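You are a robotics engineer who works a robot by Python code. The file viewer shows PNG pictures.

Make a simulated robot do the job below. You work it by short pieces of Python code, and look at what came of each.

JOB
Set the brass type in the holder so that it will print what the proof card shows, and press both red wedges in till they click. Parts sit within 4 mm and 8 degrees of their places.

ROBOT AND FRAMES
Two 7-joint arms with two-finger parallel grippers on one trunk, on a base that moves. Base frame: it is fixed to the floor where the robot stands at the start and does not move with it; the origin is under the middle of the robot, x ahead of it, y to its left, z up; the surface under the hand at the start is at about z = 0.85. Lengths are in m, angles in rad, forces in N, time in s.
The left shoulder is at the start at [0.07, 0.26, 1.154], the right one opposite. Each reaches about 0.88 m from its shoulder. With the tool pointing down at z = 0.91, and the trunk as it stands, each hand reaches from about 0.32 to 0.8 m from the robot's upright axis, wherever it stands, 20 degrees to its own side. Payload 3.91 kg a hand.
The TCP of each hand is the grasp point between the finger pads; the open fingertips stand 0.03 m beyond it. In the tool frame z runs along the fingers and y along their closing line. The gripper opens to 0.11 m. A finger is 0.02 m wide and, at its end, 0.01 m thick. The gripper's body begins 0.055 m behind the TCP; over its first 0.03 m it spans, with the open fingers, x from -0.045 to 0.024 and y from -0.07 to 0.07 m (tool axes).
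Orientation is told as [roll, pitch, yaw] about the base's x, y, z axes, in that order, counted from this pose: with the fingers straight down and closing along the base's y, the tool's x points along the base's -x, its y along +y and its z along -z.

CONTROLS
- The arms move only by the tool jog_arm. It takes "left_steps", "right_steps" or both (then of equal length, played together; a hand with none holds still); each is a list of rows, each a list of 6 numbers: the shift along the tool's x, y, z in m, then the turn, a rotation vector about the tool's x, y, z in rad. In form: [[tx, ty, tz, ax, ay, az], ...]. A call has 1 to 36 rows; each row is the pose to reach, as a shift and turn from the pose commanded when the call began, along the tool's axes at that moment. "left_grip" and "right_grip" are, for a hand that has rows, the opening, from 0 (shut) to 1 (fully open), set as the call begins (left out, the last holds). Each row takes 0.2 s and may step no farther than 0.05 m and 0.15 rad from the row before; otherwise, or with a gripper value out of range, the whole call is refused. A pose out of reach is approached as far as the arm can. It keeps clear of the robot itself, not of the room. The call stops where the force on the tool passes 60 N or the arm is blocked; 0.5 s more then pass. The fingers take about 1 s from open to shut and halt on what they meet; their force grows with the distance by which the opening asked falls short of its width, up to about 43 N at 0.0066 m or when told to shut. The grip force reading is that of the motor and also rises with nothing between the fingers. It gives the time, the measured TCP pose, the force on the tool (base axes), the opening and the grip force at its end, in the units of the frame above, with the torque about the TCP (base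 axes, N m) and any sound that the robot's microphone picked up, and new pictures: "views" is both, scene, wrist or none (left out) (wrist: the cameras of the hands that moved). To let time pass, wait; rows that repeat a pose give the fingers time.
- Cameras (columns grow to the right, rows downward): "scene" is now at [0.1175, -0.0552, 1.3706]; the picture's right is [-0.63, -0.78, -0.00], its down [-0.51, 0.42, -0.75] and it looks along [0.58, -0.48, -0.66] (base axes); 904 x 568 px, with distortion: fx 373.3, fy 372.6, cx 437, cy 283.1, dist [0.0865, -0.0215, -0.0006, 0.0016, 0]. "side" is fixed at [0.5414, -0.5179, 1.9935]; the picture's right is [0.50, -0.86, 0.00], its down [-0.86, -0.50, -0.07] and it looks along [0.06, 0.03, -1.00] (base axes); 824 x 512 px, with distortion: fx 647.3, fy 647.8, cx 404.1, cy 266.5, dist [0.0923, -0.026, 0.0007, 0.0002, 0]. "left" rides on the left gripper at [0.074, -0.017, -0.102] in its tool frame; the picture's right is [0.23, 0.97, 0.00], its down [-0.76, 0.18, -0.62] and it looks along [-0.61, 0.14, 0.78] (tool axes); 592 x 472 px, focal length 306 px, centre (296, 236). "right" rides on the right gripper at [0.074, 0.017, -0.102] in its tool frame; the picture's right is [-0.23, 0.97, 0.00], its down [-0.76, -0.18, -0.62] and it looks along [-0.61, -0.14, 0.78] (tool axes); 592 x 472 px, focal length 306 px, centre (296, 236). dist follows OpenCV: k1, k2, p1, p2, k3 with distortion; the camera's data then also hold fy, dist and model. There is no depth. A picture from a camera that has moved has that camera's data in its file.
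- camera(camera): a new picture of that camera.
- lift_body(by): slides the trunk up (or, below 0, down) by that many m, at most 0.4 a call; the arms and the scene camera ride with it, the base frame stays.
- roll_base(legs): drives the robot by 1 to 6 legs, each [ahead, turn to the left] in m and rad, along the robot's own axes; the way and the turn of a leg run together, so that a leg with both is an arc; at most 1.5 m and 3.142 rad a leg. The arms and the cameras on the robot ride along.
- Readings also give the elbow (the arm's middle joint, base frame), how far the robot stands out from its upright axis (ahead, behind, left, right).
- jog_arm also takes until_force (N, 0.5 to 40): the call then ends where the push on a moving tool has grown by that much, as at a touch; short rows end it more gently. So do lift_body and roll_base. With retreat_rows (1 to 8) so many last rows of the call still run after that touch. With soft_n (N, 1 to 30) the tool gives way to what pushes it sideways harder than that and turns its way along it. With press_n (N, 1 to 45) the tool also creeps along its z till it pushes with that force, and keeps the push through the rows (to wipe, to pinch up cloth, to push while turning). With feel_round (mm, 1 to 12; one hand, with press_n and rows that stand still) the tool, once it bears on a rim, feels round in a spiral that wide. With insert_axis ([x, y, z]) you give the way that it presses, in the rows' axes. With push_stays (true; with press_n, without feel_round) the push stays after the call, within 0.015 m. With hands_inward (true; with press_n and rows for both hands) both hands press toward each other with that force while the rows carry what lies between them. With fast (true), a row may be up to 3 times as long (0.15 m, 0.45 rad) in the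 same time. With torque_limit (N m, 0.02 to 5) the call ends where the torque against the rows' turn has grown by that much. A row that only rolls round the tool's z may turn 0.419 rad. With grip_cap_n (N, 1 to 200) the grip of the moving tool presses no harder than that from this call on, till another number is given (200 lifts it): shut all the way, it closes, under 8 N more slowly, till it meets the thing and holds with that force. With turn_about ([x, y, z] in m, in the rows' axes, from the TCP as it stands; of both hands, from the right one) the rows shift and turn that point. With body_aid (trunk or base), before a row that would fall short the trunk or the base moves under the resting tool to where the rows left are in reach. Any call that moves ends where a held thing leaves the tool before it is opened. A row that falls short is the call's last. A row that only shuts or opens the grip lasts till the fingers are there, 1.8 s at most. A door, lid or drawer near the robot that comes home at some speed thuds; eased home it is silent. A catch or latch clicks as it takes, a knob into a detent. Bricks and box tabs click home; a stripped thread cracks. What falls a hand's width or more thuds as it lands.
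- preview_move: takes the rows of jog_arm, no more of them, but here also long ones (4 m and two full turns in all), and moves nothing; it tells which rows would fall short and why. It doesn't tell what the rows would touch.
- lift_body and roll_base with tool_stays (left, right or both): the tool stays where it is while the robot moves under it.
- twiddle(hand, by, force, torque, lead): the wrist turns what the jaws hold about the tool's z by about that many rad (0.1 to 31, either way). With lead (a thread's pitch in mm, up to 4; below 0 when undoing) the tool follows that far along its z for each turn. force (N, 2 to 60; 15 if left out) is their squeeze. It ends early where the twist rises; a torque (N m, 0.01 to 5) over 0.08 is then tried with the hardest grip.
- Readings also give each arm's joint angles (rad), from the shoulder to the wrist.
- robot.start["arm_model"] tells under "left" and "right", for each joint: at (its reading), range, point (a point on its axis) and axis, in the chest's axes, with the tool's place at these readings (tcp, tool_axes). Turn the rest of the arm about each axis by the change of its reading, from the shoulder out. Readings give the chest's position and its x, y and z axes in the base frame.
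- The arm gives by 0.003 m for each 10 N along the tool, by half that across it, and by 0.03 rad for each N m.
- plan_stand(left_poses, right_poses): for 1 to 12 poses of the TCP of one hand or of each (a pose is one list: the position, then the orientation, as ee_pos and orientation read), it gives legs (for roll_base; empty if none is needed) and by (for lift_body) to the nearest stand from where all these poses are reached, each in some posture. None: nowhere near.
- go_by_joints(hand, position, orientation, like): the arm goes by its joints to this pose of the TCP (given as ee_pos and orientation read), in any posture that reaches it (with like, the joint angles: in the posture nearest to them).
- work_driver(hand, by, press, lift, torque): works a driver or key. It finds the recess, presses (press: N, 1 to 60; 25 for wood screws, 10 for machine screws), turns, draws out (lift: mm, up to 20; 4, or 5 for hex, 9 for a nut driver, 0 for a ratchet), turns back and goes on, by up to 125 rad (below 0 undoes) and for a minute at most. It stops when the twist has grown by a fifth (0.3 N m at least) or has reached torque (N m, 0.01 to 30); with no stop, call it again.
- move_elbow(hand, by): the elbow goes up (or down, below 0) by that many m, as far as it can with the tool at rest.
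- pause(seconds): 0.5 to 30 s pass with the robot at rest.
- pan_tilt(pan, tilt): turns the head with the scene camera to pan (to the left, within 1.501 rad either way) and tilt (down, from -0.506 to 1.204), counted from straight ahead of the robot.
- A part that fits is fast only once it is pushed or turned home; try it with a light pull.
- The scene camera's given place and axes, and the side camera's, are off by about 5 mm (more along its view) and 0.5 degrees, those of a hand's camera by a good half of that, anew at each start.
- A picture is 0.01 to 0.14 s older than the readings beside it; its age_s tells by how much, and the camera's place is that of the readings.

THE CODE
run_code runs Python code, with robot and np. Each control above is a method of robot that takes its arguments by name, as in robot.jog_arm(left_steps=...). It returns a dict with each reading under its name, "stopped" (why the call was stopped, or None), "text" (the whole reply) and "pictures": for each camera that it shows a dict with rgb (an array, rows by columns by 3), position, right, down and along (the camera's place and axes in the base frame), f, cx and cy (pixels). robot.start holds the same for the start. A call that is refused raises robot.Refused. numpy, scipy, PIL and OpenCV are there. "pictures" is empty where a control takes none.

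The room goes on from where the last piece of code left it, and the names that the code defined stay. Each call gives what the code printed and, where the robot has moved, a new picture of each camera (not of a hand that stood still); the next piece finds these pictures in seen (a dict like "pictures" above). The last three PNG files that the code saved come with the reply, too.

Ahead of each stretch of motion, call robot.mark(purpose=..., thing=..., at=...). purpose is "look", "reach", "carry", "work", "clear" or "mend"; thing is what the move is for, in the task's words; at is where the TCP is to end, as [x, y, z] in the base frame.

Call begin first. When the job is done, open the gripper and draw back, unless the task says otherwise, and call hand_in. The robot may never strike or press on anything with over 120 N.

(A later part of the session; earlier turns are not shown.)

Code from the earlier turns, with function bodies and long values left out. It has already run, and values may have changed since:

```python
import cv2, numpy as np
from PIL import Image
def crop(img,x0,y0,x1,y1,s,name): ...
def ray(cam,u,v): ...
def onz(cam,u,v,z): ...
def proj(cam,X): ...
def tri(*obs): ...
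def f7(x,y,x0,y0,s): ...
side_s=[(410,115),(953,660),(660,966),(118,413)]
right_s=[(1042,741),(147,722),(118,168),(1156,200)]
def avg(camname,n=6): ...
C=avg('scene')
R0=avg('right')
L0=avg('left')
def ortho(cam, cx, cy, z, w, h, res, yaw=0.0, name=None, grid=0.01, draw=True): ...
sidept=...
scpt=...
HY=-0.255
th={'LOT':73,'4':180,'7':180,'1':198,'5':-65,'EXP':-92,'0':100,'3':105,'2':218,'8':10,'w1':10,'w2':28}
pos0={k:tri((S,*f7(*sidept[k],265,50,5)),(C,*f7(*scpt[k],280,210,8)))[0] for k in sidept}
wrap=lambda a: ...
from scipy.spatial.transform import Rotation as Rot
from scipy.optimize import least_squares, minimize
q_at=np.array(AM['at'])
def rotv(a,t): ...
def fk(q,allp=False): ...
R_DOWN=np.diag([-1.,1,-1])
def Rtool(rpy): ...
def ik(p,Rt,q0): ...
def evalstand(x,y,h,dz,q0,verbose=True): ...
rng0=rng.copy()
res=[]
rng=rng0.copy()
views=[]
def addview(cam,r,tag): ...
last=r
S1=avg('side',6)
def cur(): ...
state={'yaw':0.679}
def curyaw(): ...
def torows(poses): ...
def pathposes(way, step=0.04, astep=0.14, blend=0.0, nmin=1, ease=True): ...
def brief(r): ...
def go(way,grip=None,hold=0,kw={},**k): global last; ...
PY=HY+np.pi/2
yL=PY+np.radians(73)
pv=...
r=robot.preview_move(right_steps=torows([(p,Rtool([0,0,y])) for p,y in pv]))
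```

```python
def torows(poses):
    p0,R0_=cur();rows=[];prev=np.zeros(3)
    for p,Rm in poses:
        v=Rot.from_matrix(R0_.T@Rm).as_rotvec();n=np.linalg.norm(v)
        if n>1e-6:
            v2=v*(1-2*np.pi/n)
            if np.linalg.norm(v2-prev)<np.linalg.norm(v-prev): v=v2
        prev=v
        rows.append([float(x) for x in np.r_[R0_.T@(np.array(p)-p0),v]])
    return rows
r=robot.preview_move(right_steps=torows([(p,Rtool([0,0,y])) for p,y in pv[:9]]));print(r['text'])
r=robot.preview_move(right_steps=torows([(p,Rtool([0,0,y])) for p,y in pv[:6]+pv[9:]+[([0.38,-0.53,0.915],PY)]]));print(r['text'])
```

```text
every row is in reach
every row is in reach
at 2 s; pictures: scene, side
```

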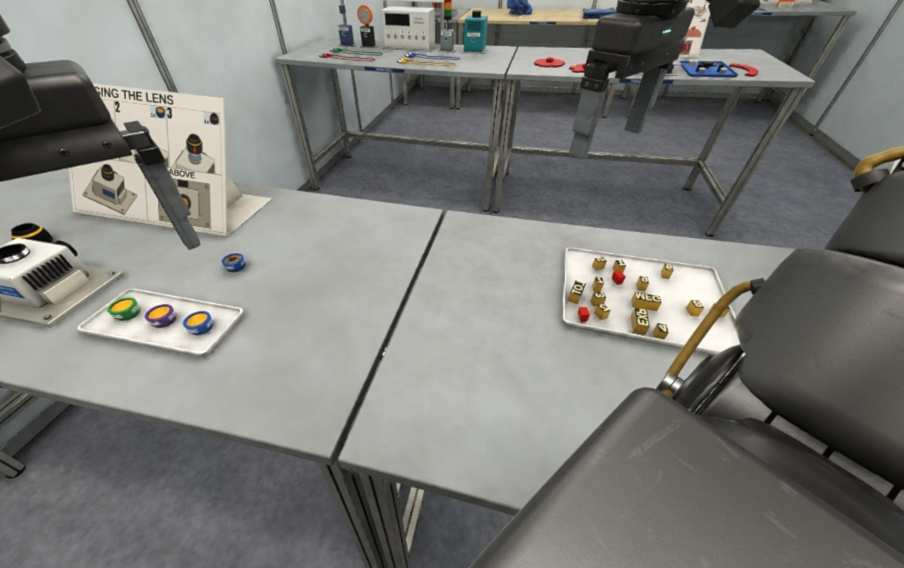

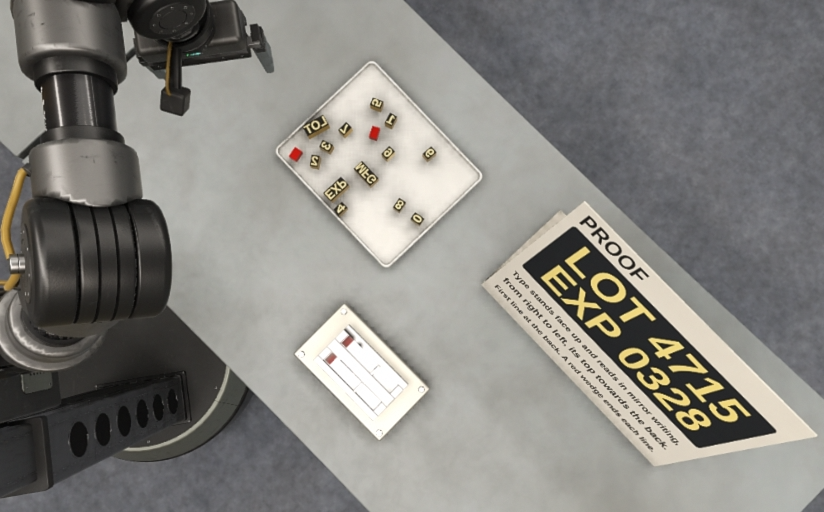

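```python
robot.mark(purpose='reach',thing='brass type LOT',at=[0.739,-0.223,0.90])
go([([0.730,-0.215,1.03],2.0)],grip=0.030)
v=addview(avg('right',4),last,'LOTmid');Image.fromarray(cv2.resize(v['rgb'],None,fx=2,fy=2,interpolation=cv2.INTER_CUBIC)).save('a.png')
go([([0.739,-0.223,0.945],yL)])
v=addview(avg('right',4),last,'LOThover');Image.fromarray(cv2.resize(v['rgb'],None,fx=2,fy=2,interpolation=cv2.INTER_CUBIC)).save('b.png')
print(last['text'])
for v in views:
    Rt=Rtool(v['rpy']);print(v['tag'],(Rt.T@(v['position']-v['tcp'])).round(4),(Rt.T@v['right']).round(4),(Rt.T@v['along']).round(4))
```

```text
t 5.5 stop None pos [ 0.7304 -0.2137  1.03  ] rpy [ 0.    -0.002  1.998] F [-0.1, 0.0, 0.1] M [-0.01, 0.02, 0.01] w 0.0303 gf 0.1 q [-0.13  2.26 -0.24  1.87 -0.98  0.54  0.68] chest 1.1541
   EXTRA {"right joints allow a turn about the tool's z of": [2.269, -3.84]}
t 7.2 stop None pos [ 0.7392 -0.2246  0.9449] rpy [2.00e-03 5.00e-03 2.59e+00] F [0.2, 0.1, -0.6] M [0.03, 0.01, 0.01] w 0.0303 gf 0.1 q [-0.29  2.17 -0.28  1.86 -0.82  0.38  0.1 ] chest 1.1541
   EXTRA {"right joints allow a turn about the tool's z of": [2.967, -3.316]}
t: 7.2
left_ee_pos: [0.4312, 0.3121, 1.209]
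left_orientation: [-0.001, 0.001, 0.679]
left_ft_force: [-0.3, 0.6, -1.4]
left_moment: [-0.04, -0.05, 0.04]
left_grip_width: 0.1097
left_grasp_force: 0.1
left_joint angles: [2.656, -0.093, -2.187, 1.532, -0.838, 1.105, -3.007]
left_elbow: [0.1511, 0.3444, 1.4764]
right_ee_pos: [0.7392, -0.2246, 0.9449]
right_orientation: [0.002, 0.005, 2.59]
right_ft_force: [0.2, 0.1, -0.6]
right_moment: [0.03, 0.01, 0.01]
right_grip_width: 0.0303
right_grasp_force: 0.1
right_joint angles: [-0.291, 2.171, -0.284, 1.861, -0.824, 0.38, 0.101]
right_elbow: [0.5603, -0.3255, 1.3431]
right joints allow a turn about the tool's z of: [2.967, -3.316]
trunk travel left (down, up): [-0.664, 0.276]
robot x, y, heading: [0.0737, 0.023, 0.675]
stands out: [0.503, 0.284, 0.323, 0.711]
chest position: [0.0738, 0.0259, 1.1541]
chest axes: [[0.7789, 0.6272, -0.0002], [-0.6272, 0.7789, 0.0002], [0.0003, 0.0, 1.0]]
head pan, tilt: [-0.684, 0.719]
start [ 0.0743  0.0182 -0.1036] [-2.277e-01  9.737e-01 -6.000e-04] [-0.6068 -0.1414  0.7821]
rolled [ 0.0707  0.0181 -0.1013] [-2.291e-01  9.734e-01  2.000e-04] [-0.6073 -0.1431  0.7815]
LOTmid [ 0.0731  0.0169 -0.1031] [-2.279e-01  9.737e-01 -8.000e-04] [-0.6075 -0.1416  0.7816]
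LOThover [ 0.0743  0.0144 -0.103 ] [-2.248e-01  9.744e-01 -3.000e-04] [-0.6078 -0.14    0.7816]
at 7 s; pictures: scene, right, side, a.png, b.png
```

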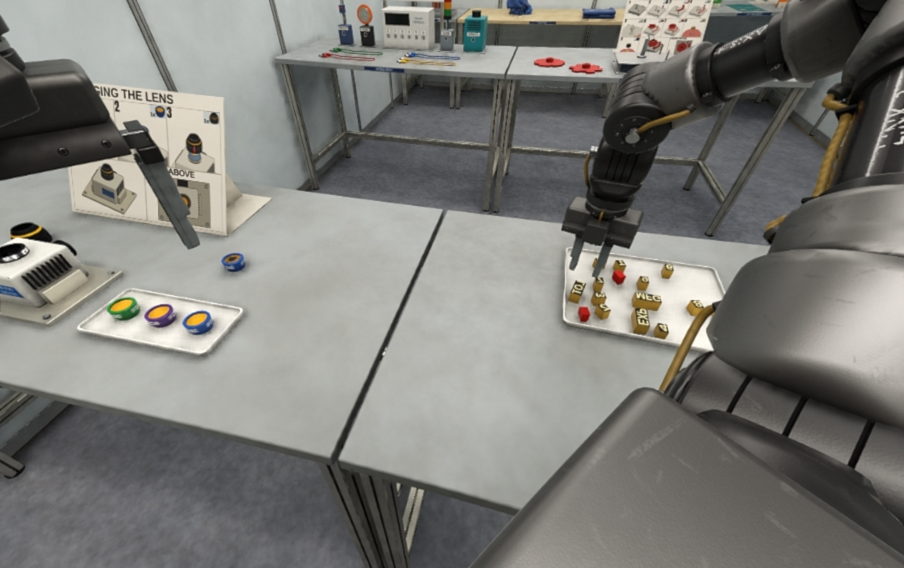

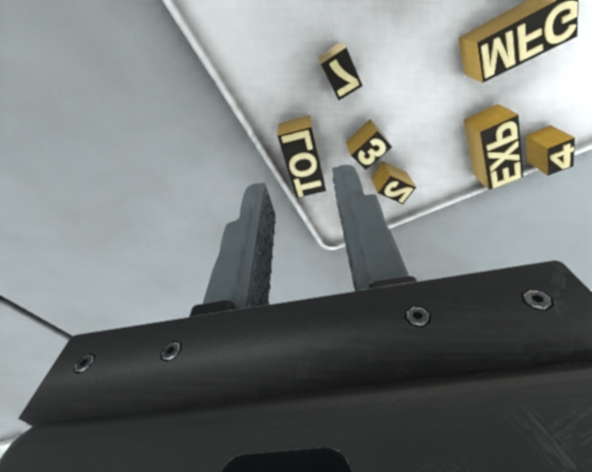

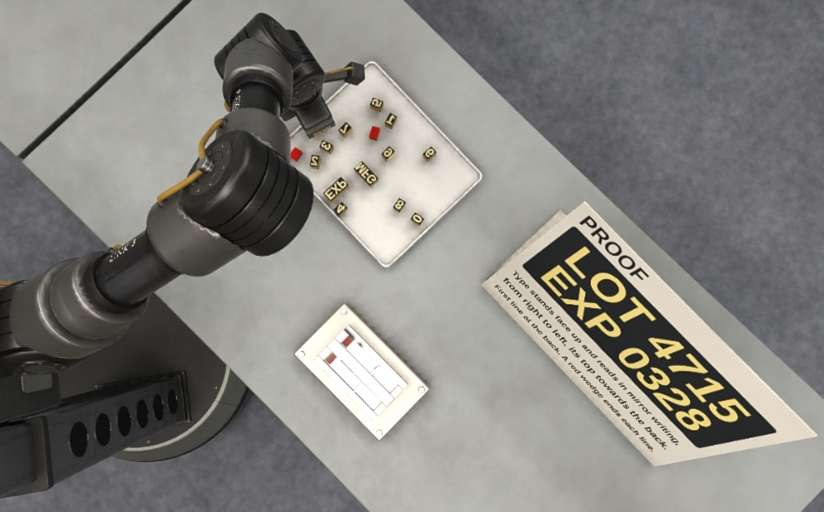

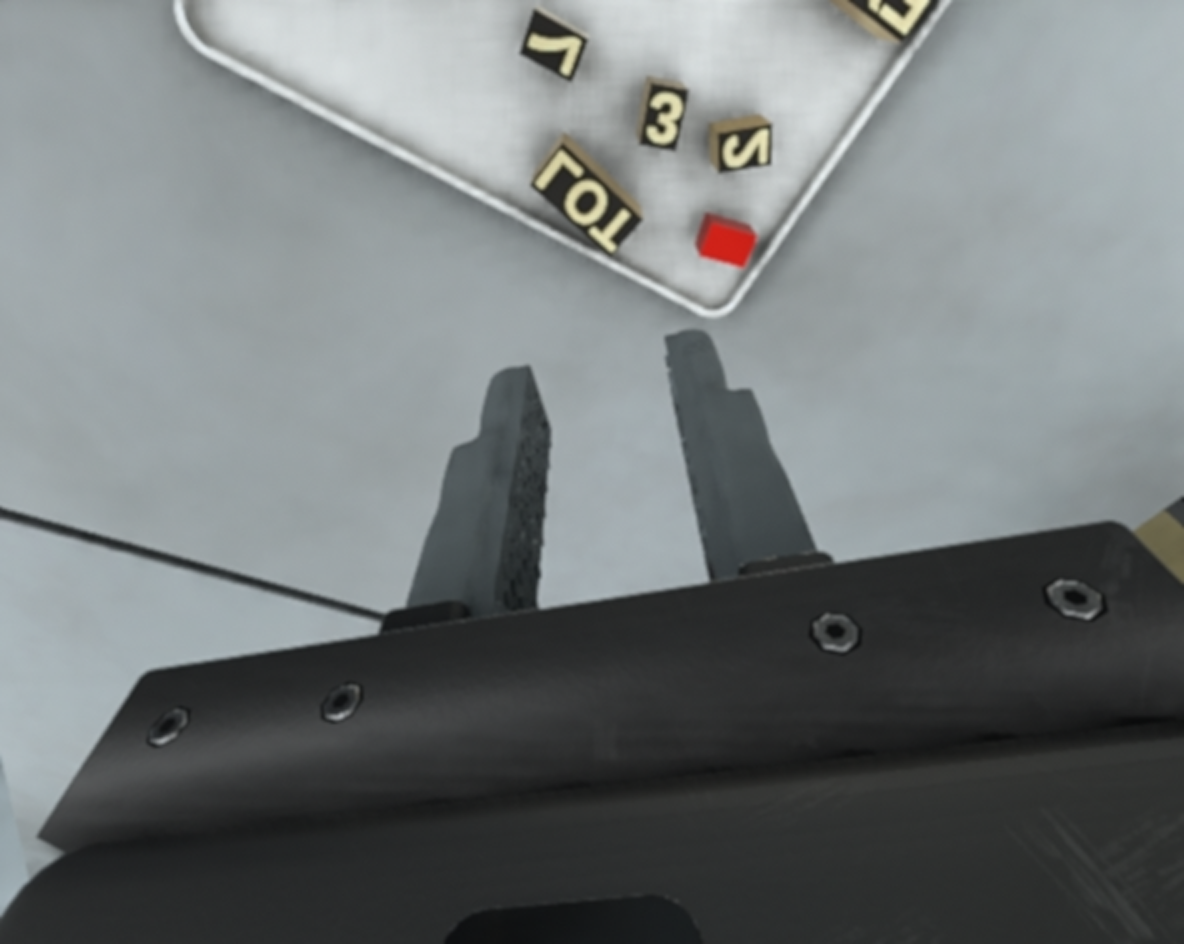

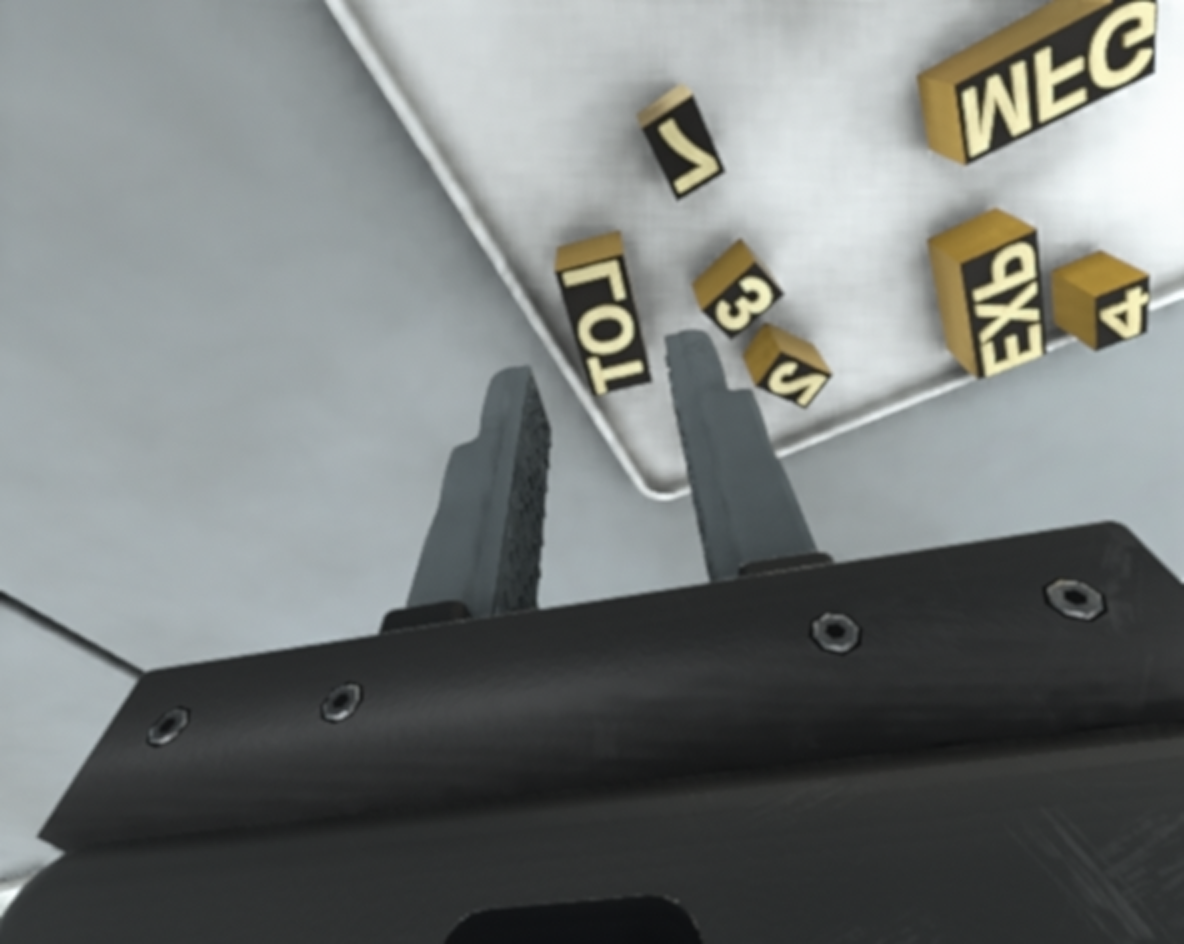

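```python
az=0.2303;tl=np.arccos(0.782)
cr=np.array([-np.sin(az),np.cos(az),0]);ca=np.array([-np.cos(az)*np.sin(tl),-np.sin(az)*np.sin(tl),np.cos(tl)]);cd=np.cross(ca,cr)
RC0=np.stack([cr,cd,ca],1);TC0=np.array([0.0737,0.0173,-0.1022])
def orth(M):
    u,_,vt=np.linalg.svd(M);return u@vt
def toolfromcam(c):
    Rc=orth(np.stack([c['right'],c['down'],c['along']],1));Rt=Rc@RC0.T
    return np.array(c['position'])-Rt@TC0,Rt
def rpyof(Rt): return Rot.from_matrix(Rt@R_DOWN.T).as_euler('xyz')
np.set_printoptions(suppress=True,linewidth=170)
for v in views:
    p,Rt=toolfromcam(v);print(v['tag'],p.round(4),rpyof(Rt).round(4),v['tcp'],v['rpy'])
for i in range(3):
    r=robot.camera(camera='right');c=r['pictures']['right'];print(c['position'],c['right'],r.get('right_ee_pos'))
print(r.keys())
c=robot.camera(camera='left')['pictures']['left'];print(c['position'],c['right'],c['along'])
c=robot.camera(camera='scene')['pictures']['scene'];print(c['position'],c['right'],c['along'])
print(seen['right']['position'])
ims=[]
for v in views[1:]+[S1]:
    ims.append(ortho(v,0.715,-0.275,0.881,0.15,0.13,0.00022,yaw=HY))
Image.fromarray(np.vstack([np.hstack(ims[:2]),np.hstack(ims[2:])])).save('a.png')
```

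```text
start [ 0.3545 -0.5291  1.209 ] [ 0.0006  0.0001 -0.0004] [ 0.3551 -0.5301  1.2076] [ 0.     0.    -0.001]
rolled [ 0.6833 -0.1642  1.2075] [ 0.0026 -0.0008  0.6781] [ 0.6814 -0.1666  1.2083] [0.003 0.    0.679]
LOTmid [ 0.7304 -0.2129  1.031 ] [ 0.0007 -0.0028  1.9983] [ 0.7304 -0.2137  1.03  ] [ 0.    -0.002  1.998]
LOThover [ 0.741  -0.2227  0.9457] [0.0021 0.0044 2.5936] [ 0.7392 -0.2246  0.9449] [0.002 0.005 2.59 ]
[ 0.7946 -0.2754  1.0483] [-0.7021 -0.7121  0.0011] None
[ 0.7946 -0.2754  1.0483] [-0.7021 -0.7121  0.0011] None
[ 0.7946 -0.2754  1.0483] [-0.7021 -0.7121  0.0011] None
dict_keys(['stopped', 'text', 'taken', 'pictures'])
[0.3839 0.2529 1.3126] [-0.7885  0.615   0.0007] [ 0.3825  0.4913 -0.7825]
[0.2    0.0563 1.3701] [-0.006 -1.     0.   ] [ 0.7524 -0.0045 -0.6587]
[ 0.7946 -0.2754  1.0483]
at 7 s; pictures: a.png
```

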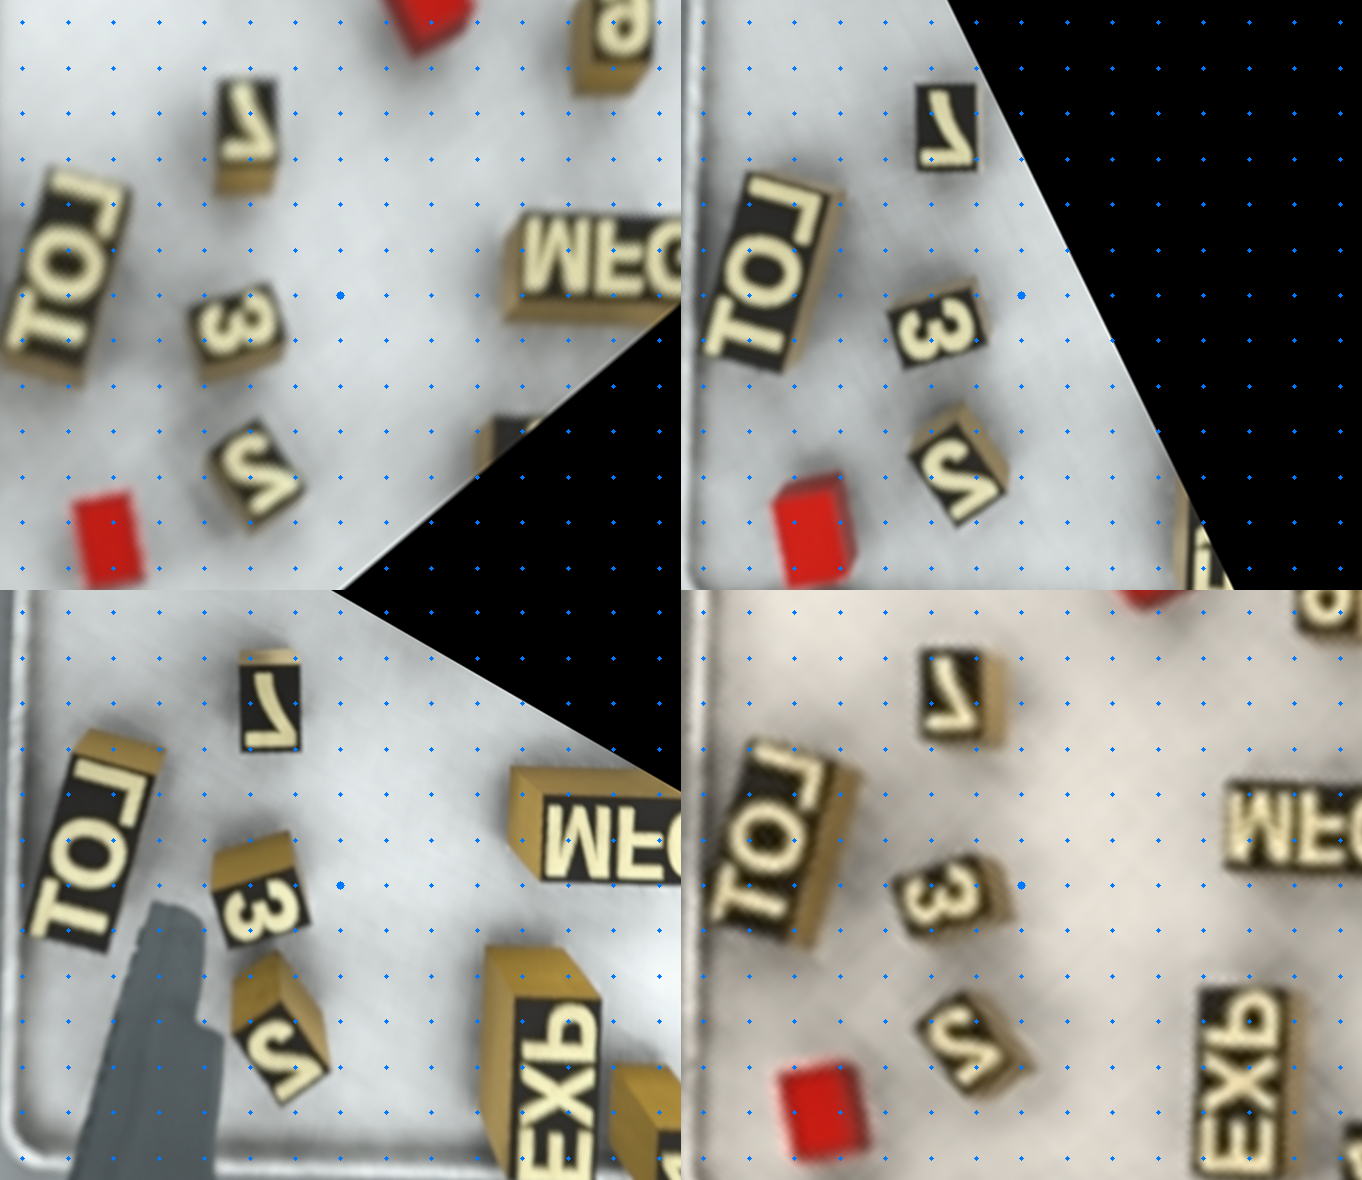

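```python
from scipy.ndimage import map_coordinates, gaussian_filter
def fuse(v):
    p,Rt=toolfromcam(v)
    R2=Rtool(v['rpy'])
    return (p+v['tcp'])/2,orth(Rt+R2)
def mkcam(p,Rt,m,rgb=None):
    Rc=Rt@Rot.from_rotvec(m[3:6]).as_matrix()@RC0
    return dict(position=p+Rt@(TC0+m[:3]),right=Rc[:,0],down=Rc[:,1],along=Rc[:,2],f=306.1,cx=295.5,cy=235.5,rgb=rgb)
def adjcam(c,d):
    Rc=Rot.from_rotvec(d[3:6]).as_matrix()@orth(np.stack([c['right'],c['down'],c['along']],1))
    o=dict(c);o.update(position=np.array(c['position'])+d[:3],right=Rc[:,0],down=Rc[:,1],along=Rc[:,2]);return o
def rect(x,y,z,yaw,d,w):
    u=np.array([np.cos(yaw),np.sin(yaw),0]);l=np.array([-np.sin(yaw),np.cos(yaw),0]);c=np.array([x,y,z])
    return np.array([c+u*d/2+l*w/2,c+u*d/2-l*w/2,c-u*d/2-l*w/2,c-u*d/2+l*w/2])
def findedge(ch,a,b,inside=None,rad=2.5,pol=1,n=None,trim=0.12,thr=8):
    L=np.linalg.norm(b-a);t=(b-a)/L;nn=np.array([-t[1],t[0]])
    if inside is not None and nn@((a+b)/2-inside)<0: nn=-nn
    n=n or int(max(3,min(30,L/1.5)));out=[]
    s=np.arange(-rad-1,rad+1.01,0.25)
    for f_ in np.linspace(trim,1-trim,n):
        p=a+(b-a)*f_;q=p+s[:,None]*nn
        if q[:,0].min()<1 or q[:,1].min()<1 or q[:,0].max()>ch.shape[1]-2 or q[:,1].max()>ch.shape[0]-2: continue
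        val=map_coordinates(ch,[q[:,1],q[:,0]],order=3,prefilter=False)
        g=np.gradient(val,s);g=np.abs(g) if pol==0 else g*pol
        k=4+np.argmax(g[4:-4])
        if g[k]<thr or g[k]<g[k-1] or g[k]<g[k+1]: continue
        off=0.5*(g[k-1]-g[k+1])/(g[k-1]-2*g[k]+g[k+1]-1e-9)
        out.append(p+(s[k]+off*0.25)*nn)
    return np.array(out).reshape(-1,2)
def linedist(a,b,q):
    t=(b-a)/np.linalg.norm(b-a);return (q-a)@np.array([-t[1],t[0]])
WID={k:(0.042 if k in('LOT','EXP','MFG') else 0.014) for k in sidept}
th.update({'MFG':178,'6':0,'9':0})
def chan(rgb,k):
    f=rgb.astype(np.float32)
    return f[...,1] if k.startswith('w') else f[...,0]
def coarse(cam,k,x,y,z,yaw,D=0.0195,W=None,rng_=0.007,ar=6):
    W=W or WID[k]-0.0004;ch=gaussian_filter(chan(cam['rgb'],k),0.5);best=None
    t=np.linspace(0.08,0.92,10)[:,None]
    px=np.linalg.norm(np.array(cam['position'])-[x,y,z])/cam['f'];e=max(0.0007,0.7*px)
    g=np.arange(-rng_,rng_+1e-9,0.0005);dx,dy=[a.ravel() for a in np.meshgrid(g,g)];off=np.stack([dx,dy,0*dx],1)
    for a in np.radians(np.arange(-ar,ar+.1,2)):
        vals=[]
        for sgn in (1,-1):
            c=rect(x,y,z,yaw+a,D+2*e*sgn,W+2*e*sgn);pp=np.vstack([c[i]+(c[(i+1)%4]-c[i])*t for i in range(4)])
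            uv=proj(cam,(off[:,None]+pp[None]).reshape(-1,3))
            vals.append(np.minimum(140,map_coordinates(ch,[uv[:,1],uv[:,0]],order=1,mode='nearest')).reshape(len(off),-1))
        sc=(vals[0]-vals[1]).mean(1);i=sc.argmax()
        if best is None or sc[i]>best[0]: best=(sc[i],x+dx[i],y+dy[i],yaw+a)
    return best
def faceedges(cam,k,x,y,z,yaw,D=0.0195,W=None,rad=2.0,it=2,edges=(0,1,2,3)):
    W=W or WID[k]-0.0004;ch=chan(cam['rgb'],k);par=np.array([x,y,yaw,D,W]);par0=par.copy()
    for i_ in range(it):
        uv=proj(cam,rect(par[0],par[1],z,*par[2:]))
        E=[findedge(ch,uv[i],uv[(i+1)%4],uv.mean(0),rad=rad if i_==0 else 1.25) if i in edges else np.zeros((0,2)) for i in range(4)]
        def f(p):
            uv=proj(cam,rect(p[0],p[1],z,*p[2:]))
            return np.concatenate([linedist(uv[i],uv[(i+1)%4],E[i]) for i in range(4)]+[(p-par0)*[10,10,1,100,100]])
        s=least_squares(f,par,loss='soft_l1',f_scale=0.2,x_scale=[1e-3,1e-3,0.05,1e-3,1e-3]);par=s.x
    return par,E,float(np.sqrt(np.mean(s.fun**2)))
obs=[]
m0=np.zeros(6)
vis={'rolled':['LOT','7','3','2','5','1','6','9'],'LOTmid':['LOT','7','3','2'],'LOThover':['LOT','7','3','2','EXP','4']}
for vi,v in enumerate(views):
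    v['p'],v['R']=fuse(v)
    for k in vis.get(v['tag'],[]):
        cam=mkcam(v['p'],v['R'],m0,v['rgb'])
        b=coarse(cam,k,*pos0[k][:2],0.881,HY+np.radians(th[k]))
        par,E,rms=faceedges(cam,k,b[1],b[2],0.881,b[3])
        print(v['tag'],k,round(b[0]),par.round(4),[len(e) for e in E],round(rms,2));obs.append((vi,k,E))
sobs=[]
for k in sidept:
    if k.startswith('w'):continue
    p=onz(S1,*f7(*sidept[k],265,50,5),0.881)
    par,E,rms=faceedges(S1,k,p[0],p[1],0.881,HY+np.radians(th[k]),D=0.0205,W=WID[k]+0.0005,rad=1.25)
    print('side',k,par.round(4),round(np.degrees(par[2]-HY),1),[len(e) for e in E],round(rms,2));sobs.append((k,par))
```

```text
rolled LOT 21 [ 0.7438 -0.2234  1.0298  0.0205  0.0416] [17, 0, 17, 9] 0.29
rolled 7 29 [ 0.7559 -0.2652  2.9097  0.0206  0.0137] [8, 10, 7, 10] 0.34
rolled 3 20 [ 0.7138 -0.2517  1.6107  0.0207  0.0147] [8, 12, 8, 11] 0.3
rolled 2 24 [ 0.6811 -0.2475  3.4925  0.0205  0.0158] [9, 12, 8, 13] 0.46
rolled 5 11 [ 0.8224 -0.2904 -1.4252  0.0212  0.0158] [7, 10, 6, 10] 0.3
rolled 1 22 [ 0.8097 -0.3264  3.1815  0.0211  0.0137] [7, 8, 7, 10] 0.28
rolled 6 18 [ 0.7577 -0.3511 -0.2618  0.0204  0.0145] [9, 10, 9, 10] 0.25
rolled 9 21 [ 0.7933 -0.4137 -0.3528  0.0207  0.0141] [9, 10, 10, 9] 0.28
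LOTmid LOT 35 [ 0.734  -0.2217  1.0397  0.0195  0.0418] [24, 17, 30, 13] 0.22
LOTmid 7 68 [ 0.7545 -0.2684  2.8999  0.0195  0.0133] [15, 19, 15, 20] 0.16
LOTmid 3 52 [ 0.7122 -0.2553  1.6087  0.0194  0.0138] [12, 20, 13, 20] 0.23
LOTmid 2 42 [ 0.68   -0.2514  3.5022  0.0196  0.0136] [13, 17, 13, 18] 0.2
LOThover LOT 50 [ 0.7347 -0.2243  1.0459  0.0194  0.0412] [30, 23, 30, 17] 0.17
LOThover 7 75 [ 0.7553 -0.2708  2.9019  0.0193  0.0134] [18, 26, 20, 27] 0.06
LOThover 3 54 [ 0.7131 -0.2578  1.6131  0.0193  0.0138] [14, 24, 14, 19] 0.23
LOThover 2 39 [ 0.6811 -0.254   3.4988  0.0196  0.0134] [14, 18, 14, 19] 0.21
LOThover EXP 40 [ 0.6578 -0.31   -1.8575  0.0194  0.0416] [30, 0, 30, 28] 0.15
LOThover 4 48 [ 0.6331 -0.3334  2.8419  0.0191  0.0133] [18, 18, 19, 15] 0.33
side 5 [ 0.8262 -0.2958 -1.4263  0.021   0.0154] -67.1 [5, 8, 5, 8] 0.15
side 1 [ 0.8134 -0.3317  3.1957  0.0213  0.0147] 197.7 [3, 8, 5, 8] 0.28
side 6 [ 0.761  -0.3564 -0.259   0.0213  0.0148] -0.2 [5, 8, 5, 8] 0.19
side 9 [ 0.7971 -0.419  -0.3365  0.0208  0.0152] -4.7 [5, 8, 5, 8] 0.18
side LOT [ 0.7394 -0.2238  1.0158  0.0211  0.0431] 72.8 [10, 8, 16, 7] 0.32
side 7 [ 0.7592 -0.2704  2.8994  0.0212  0.0141] 180.7 [5, 8, 5, 8] 0.2
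side 3 [ 0.7168 -0.2575  1.6113  0.0208  0.0156] 106.9 [5, 8, 5, 8] 0.2
side 2 [ 0.6843 -0.2539  3.5167  0.0214  0.0146] 216.1 [2, 8, 5, 5] 0.22
side MFG [ 0.7104 -0.3415  2.8528  0.0211  0.0437] 178.1 [16, 8, 16, 7] 0.28
side EXP [ 0.6605 -0.3105 -1.8691  0.0211  0.0439] -92.5 [16, 8, 16, 8] 0.23
side 4 [ 0.6345 -0.3343  2.8591  0.0225  0.0145] 178.4 [5, 7, 5, 6] 0.18
side 8 [ 0.6922 -0.4196 -0.0931  0.0213  0.0153] 9.3 [5, 8, 5, 8] 0.15
side 0 [ 0.6872 -0.4586  1.5036  0.0204  0.0156] 100.8 [6, 7, 6, 7] 0.21
at 7 s; pictures: none, as the robot has not moved
```

```python
def zoom(cam,x0,y0,x1,y1,s,polys=[],name=None,pts=[],gain=1.0):
    im=cv2.resize(np.clip(cam['rgb'][y0:y1,x0:x1]*gain,0,255).astype(np.uint8),None,fx=s,fy=s,interpolation=cv2.INTER_CUBIC)
    T=lambda uv:np.round(((uv-[x0,y0]+.5)*s-.5)*16).astype(np.int32)
    for i,pl in enumerate(polys):
        cv2.polylines(im,[T(proj(cam,pl))],len(pl)>2,(0,255,0),1,cv2.LINE_AA,4)
    for q in pts: cv2.circle(im,tuple(int(a) for a in T(np.array(q))),24,(255,0,255),-1,cv2.LINE_AA,4)
    if name:Image.fromarray(im).save(name)
    return im
def fingers(w):
    return [np.array([[0.01,s*w/2,0.03],[-0.01,s*w/2,0.03],[-0.01,s*w/2,-0.03],[0.01,s*w/2,-0.03]]) for s in(-1,1)]
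tc=lambda v,m:mkcam(np.zeros(3),np.eye(3),m,v['rgb'])
zoom(tc(views[3],m0),200,140,420,320,6,fingers(0.0303),'a.png',gain=1.5)
a=zoom(tc(views[0],m0),110,180,230,330,6,fingers(0.1098),gain=1.5);b=zoom(tc(views[1],m0),400,130,520,280,6,fingers(0.1098),gain=1.5)
Image.fromarray(np.hstack([a,b])).save('b.png')
```

```text
at 7 s; pictures: a.png, b.png
```

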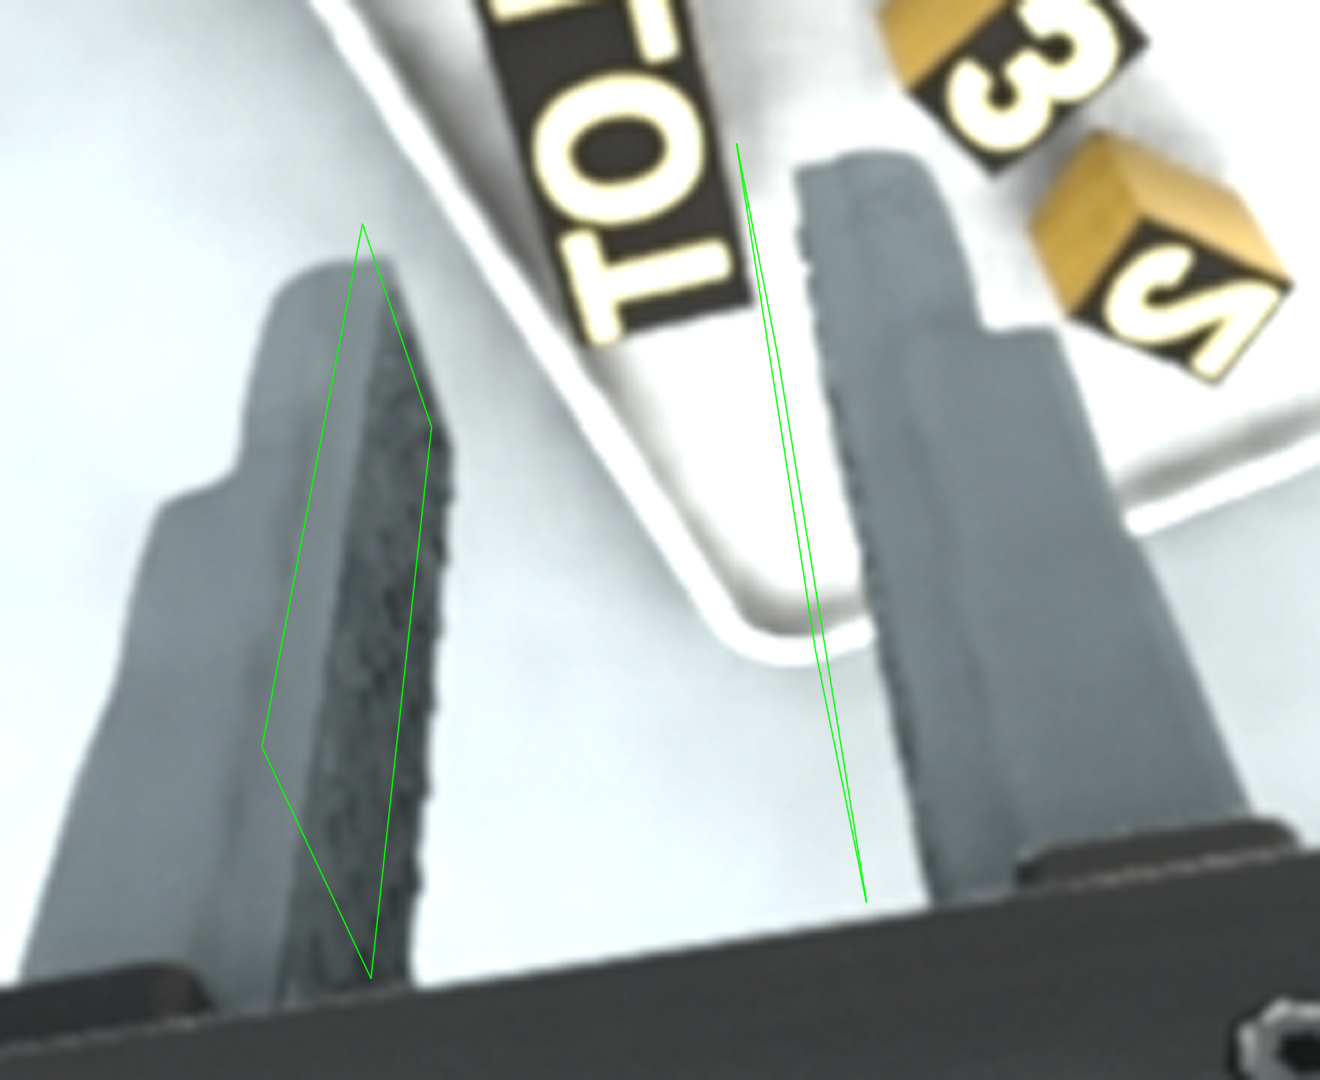

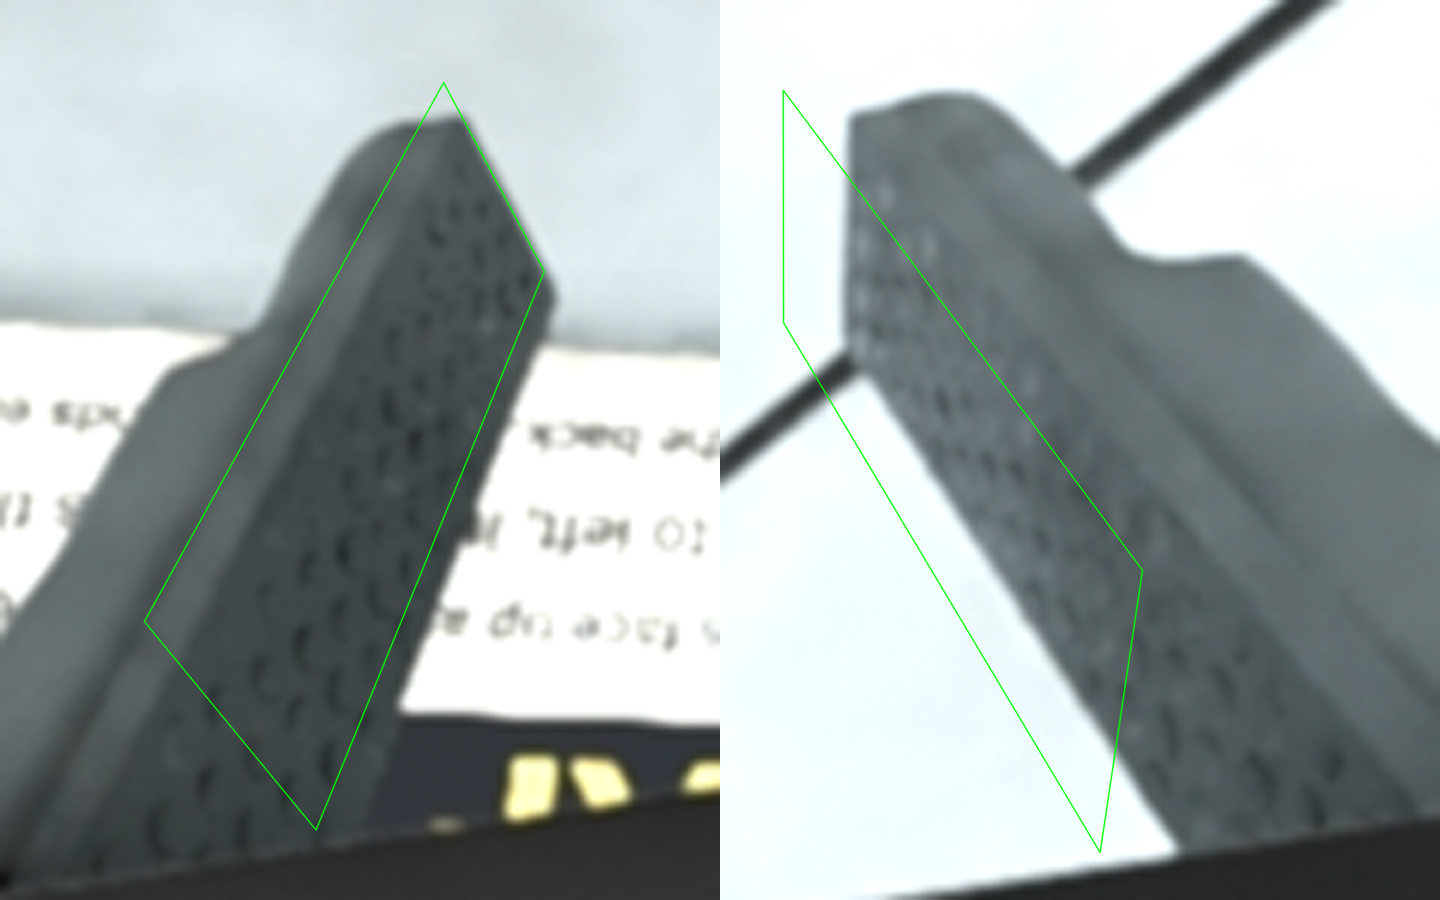

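```python
FO=[(0.0303,-1,1,f7(390,256,200,140,6)),(0.0303,-1,-1,f7(454,445,200,140,6)),(0.0303,1,1,f7(795,168,200,140,6)),
    (0.1098,-1,1,f7(465,113,110,180,6)),(0.1098,-1,-1,f7(558,295,110,180,6)),(0.1098,1,1,f7(130,113,400,130,6)),(0.1098,1,-1,f7(123,342,400,130,6))]
names=[k for k in sidept if not k.startswith('w')]
sidepix={k:(proj(S1,[p[0],p[1],0.881])[0],p[2]) for k,p in sobs}
est={k:np.array([p[0]-0.003,p[1],p[2]]) for k,p in sobs}
G=dict(m=np.zeros(6),sd=np.zeros(6),zt=0.881,D=0.0195,W=0.0136,WW=0.0416,fg=np.array([0.0012,0.01,0.03]))
extra_terms=[]
def bundle(verbose=True):
    used=sorted(set(o[0] for o in obs));nv=len(used)
    x0=np.r_[G['m'],G['sd'],G['zt'],G['D'],G['W'],G['WW'],G['fg'],np.concatenate([est[k] for k in names]),np.concatenate([views[i].get('dv',np.zeros(6)) for i in used])]
    def un(x):
        return x[:6],x[6:12],x[12],x[13],x[14],x[15],x[16:19],x[19:19+3*len(names)].reshape(-1,3),x[19+3*len(names):].reshape(-1,6)
    def f(x):
        m,sd,zt,D,W,WW,fg,pp,dv=un(x);res=[m[:3]/0.003,m[3:]/0.005,sd[:3]/[0.005,0.005,0.01],sd[3:]/0.009,(fg-[0.0012,0.01,0.03])/[0.002,0.0003,0.0007]]
        cams={}
        for j,i in enumerate(used):
            v=views[i];cams[i]=mkcam(v['p']+dv[j,:3],Rot.from_rotvec(dv[j,3:]).as_matrix()@v['R'],m);res+=[dv[j,:3]/0.0006,dv[j,3:]/0.001]
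        for i,k,E in obs:
            p=pp[names.index(k)];uv=proj(cams[i],rect(p[0],p[1],zt,p[2],D,WW if len(k)==3 else W))
            for e in range(4):
                if len(E[e]): res.append(linedist(uv[e],uv[(e+1)%4],E[e])/(0.2*np.sqrt(len(E[e]))))
        sc=adjcam(S1,sd)
        for j,k in enumerate(names):
            res.append((proj(sc,[pp[j,0],pp[j,1],zt])[0]-sidepix[k][0])/0.25);res.append([(pp[j,2]-sidepix[k][1])/0.02])
        c0=mkcam(np.zeros(3),np.eye(3),m)
        for w,s,sx,uv in FO: res.append((proj(c0,[sx*fg[1],s*(w/2+fg[0]),fg[2]])[0]-uv)/0.5)
        return np.concatenate(res)
    s=least_squares(f,x0,x_scale=1e-3,loss='soft_l1',f_scale=2.0,max_nfev=30)
    m,sd,zt,D,W,WW,fg,pp,dv=un(s.x);G.update(m=m,sd=sd,zt=zt,D=D,W=W,WW=WW,fg=fg)
    for j,k in enumerate(names): est[k]=pp[j]
    for j,i in enumerate(used): views[i]['dv']=dv[j]
    sig=np.sqrt(np.diag(np.linalg.inv(s.jac.T@s.jac)))
    if verbose:
        print('cost',s.cost,{k:np.round(v,4) for k,v in G.items()});print('sig',sig[:19].round(4))
        for i in used: print(views[i]['tag'],views[i]['dv'].round(4),(views[i]['p']+views[i]['dv'][:3]).round(4))
        for k in names: print(k,est[k].round(4),round(np.degrees(est[k][2]-HY),1))
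        print(s.fun[-2*len(FO):].round(1))
bundle()
def vcam(v):
    dv=v.get('dv',np.zeros(6));return mkcam(v['p']+dv[:3],Rot.from_rotvec(dv[3:]).as_matrix()@v['R'],G['m'],v['rgb'])
def box(k,zt,h,e=None,D=0.0196):
    e=est[k] if e is None else e
    return [rect(e[0],e[1],zt,e[2],D,WID[k]-0.0003),rect(e[0],e[1],zt-h,e[2],D,WID[k]-0.0003)]
zoom(vcam(views[3]),260,0,592,220,4,sum([box(k,G['zt'],0.028) for k in ['LOT','7','3','2','EXP','4','MFG']],[]),'a.png');
```

```text
cost 328.09142518908254 {'m': array([ 0.0007, -0.0039,  0.0023, -0.0052,  0.0047, -0.0023]), 'sd': array([ 0.0005, -0.0015, -0.001 ,  0.0016,  0.0031,  0.0023]), 'zt': np.float64(0.8743), 'D': np.float64(0.02), 'W': np.float64(0.014), 'WW': np.float64(0.0419), 'fg': array([0.001 , 0.0096, 0.0299])}
sig [0.0005 0.0004 0.0009 0.0018 0.0025 0.0021 0.0044 0.0044 0.0039 0.0039 0.0039 0.0029 0.0013 0.0001 0.0001 0.0002 0.0002 0.0001 0.0007]
rolled [ 0.0003 -0.0002  0.0002 -0.0003 -0.0003  0.0017] [ 0.6827 -0.1656  1.2081]
LOTmid [-0.0005 -0.      0.     -0.0001  0.0002 -0.0003] [ 0.7299 -0.2133  1.0305]
LOThover [ 0.0001  0.0003 -0.0002 -0.0005  0.0001 -0.0013] [ 0.7402 -0.2233  0.9451]
5 [ 0.8236 -0.2936 -1.4259] -67.1
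1 [ 0.811  -0.3299  3.1956] 197.7
6 [ 0.7587 -0.3551 -0.2579] -0.2
9 [ 0.7948 -0.418  -0.3367] -4.7
LOT [ 0.7364 -0.2215  1.0387] 74.1
7 [ 0.7572 -0.2688  2.9008] 180.8
3 [ 0.7141 -0.2555  1.6107] 106.9
2 [ 0.6814 -0.2516  3.5046] 215.4
MFG [ 0.7078 -0.34    2.8528] 178.1
EXP [ 0.6576 -0.3092 -1.8589] -91.9
4 [ 0.6317 -0.3331  2.8412] 177.4
8 [ 0.6897 -0.4185 -0.0931] 9.3
0 [ 0.6848 -0.4577  1.5036] 100.8
[-0.1 -0.7  0.1  1.5 -0.1 -0.1 -0.4 -0.1  0.6 -0.  -0.2  0.4  0.4 -1. ]
at 7 s; pictures: a.png
```

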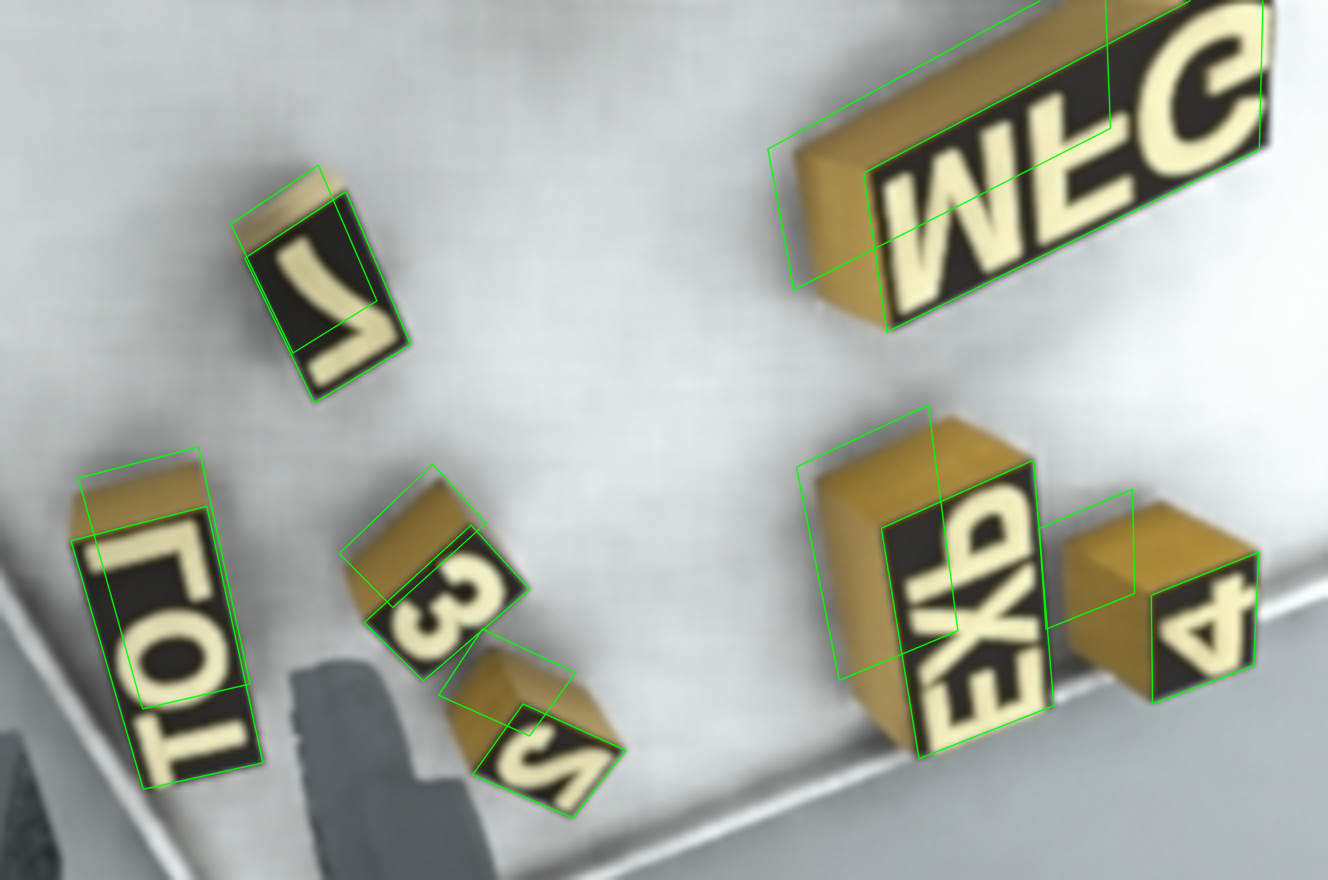

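```python
cam=vcam(views[3])
def hfit(cam,top,uv):
    s=least_squares(lambda h:proj(cam,top-[0,0,h[0]])[0]-uv,[0.02],x_scale=1e-3);return s.x.round(4),s.fun.round(2)
for tp,bt in [((881,527),(816,479)),((1033,461),(951,416)),((1152,595),(1063,541)),((1259,552),(1161,502)),((864,173),(793,152))]:
    print(hfit(cam,onz(cam,*f7(*tp,260,0,4),G['zt']),np.array(f7(*bt,260,0,4))))
SC=adjcam(S1,G['sd'])
print('rim corner',tri((vcam(views[3]),329,247.5),(vcam(views[2]),358,156.5),(vcam(views[1]),292,48),(SC,*f7(60,505,265,50,5))))
c0=vcam(views[0])
scr=[]
for a,b in zip(side_s,right_s):
    X,e=tri((SC,*f7(*a,285,295,7)),(c0,*f7(*b,235,40,7)));print(X.round(4),e);scr.append(X)
# scene camera at the start: fit its pose to type tops and screws (screw height free)
sc_s=[(140,338),(782,122),(1058,378),(364,634)]
def f(x):
    c=adjcam(C,x[:6]);res=[x[:3]/0.005,x[3:6]/0.009]
    for k in names: res.append((proj(c,[*est[k][:2],G['zt']])[0]-f7(*scpt[k],280,210,8))/0.3)
    for a,b in zip(side_s,sc_s): res.append((proj(c,onz(SC,*f7(*a,285,295,7),x[6]))[0]-f7(*b,450,255,8))/0.3)
    for a,b in zip(side_s,right_s): res.append((proj(c0,onz(SC,*f7(*a,285,295,7),x[6]))[0]-f7(*b,235,40,7))/1.5)
    return np.concatenate(res)
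s=least_squares(f,np.r_[np.zeros(6),0.87],x_scale=1e-3);print(s.x.round(4),s.cost);CC=adjcam(C,s.x[:6])
for nm,a,b in [('plate FL',(64,411),(345,692)),('plate FR',(660,1020),(1116,402)),('frame FL',(201,456),(432,533)),('frame FR',(618,880),(962,335)),('frame BL',(447,204),(243,293)),('red f',(320,443),(453,453)),('red b',(440,325),(358,342)),('pocket corner',(677,748),(836,271)),('pocket corner b',(793,630),(732,168))]:
    print(nm,tri((SC,*f7(*a,285,295,7)),(CC,*f7(*b,450,255,8))))
zoom(CC,470,260,585,335,12,name='a.png',gain=1.3);
zoom(c0,262,65,392,150,10,name='b.png');
```

```text
(array([0.021]), array([-0.14,  0.19]))
(array([0.0214]), array([-0.2 ,  0.38]))
(array([0.0218]), array([-0.11,  0.19]))
(array([0.0212]), array([-0.1 ,  0.19]))
(array([0.0202]), array([-0.19,  0.74]))
rim corner (array([ 0.66499693, -0.18125397,  0.85808471]), [0.001, 0.0011, 0.0009, 0.001])
[ 0.4816 -0.428   0.8701] [0.0007, 0.0007]
[ 0.4349 -0.611   0.868 ] [0.0003, 0.0003]
[ 0.3354 -0.5859  0.8647] [0.001, 0.001]
[ 0.3829 -0.4033  0.8718] [0.0013, 0.0013]
[-0.0013 -0.0018  0.0012  0.0116  0.007  -0.0037  0.8696] 14.14517971287437
plate FL (array([ 0.37639277, -0.39199788,  0.86521484]), [0.0001, 0.0001])
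plate FR (array([ 0.32411412, -0.59337216,  0.86548598]), [0.0001, 0.0001])
frame FL (array([ 0.3865727 , -0.42787467,  0.88208908]), [0.0005, 0.0005])
frame FR (array([ 0.35110333, -0.56654051,  0.88366346]), [0.0004, 0.0004])
frame BL (array([ 0.46818223, -0.44883231,  0.88296644]), [0.0003, 0.0003])
red f (array([ 0.40271849, -0.45145629,  0.8788467 ]), [0.0003, 0.0003])
red b (array([ 0.4419895 , -0.46188323,  0.87812542]), [0.0, 0.0])
pocket corner (array([ 0.38430723, -0.56334669,  0.88224139]), [0.0002, 0.0002])
pocket corner b (array([ 0.42298771, -0.57308537,  0.88375798]), [0.0001, 0.0001])
at 7 s; pictures: a.png, b.png
```

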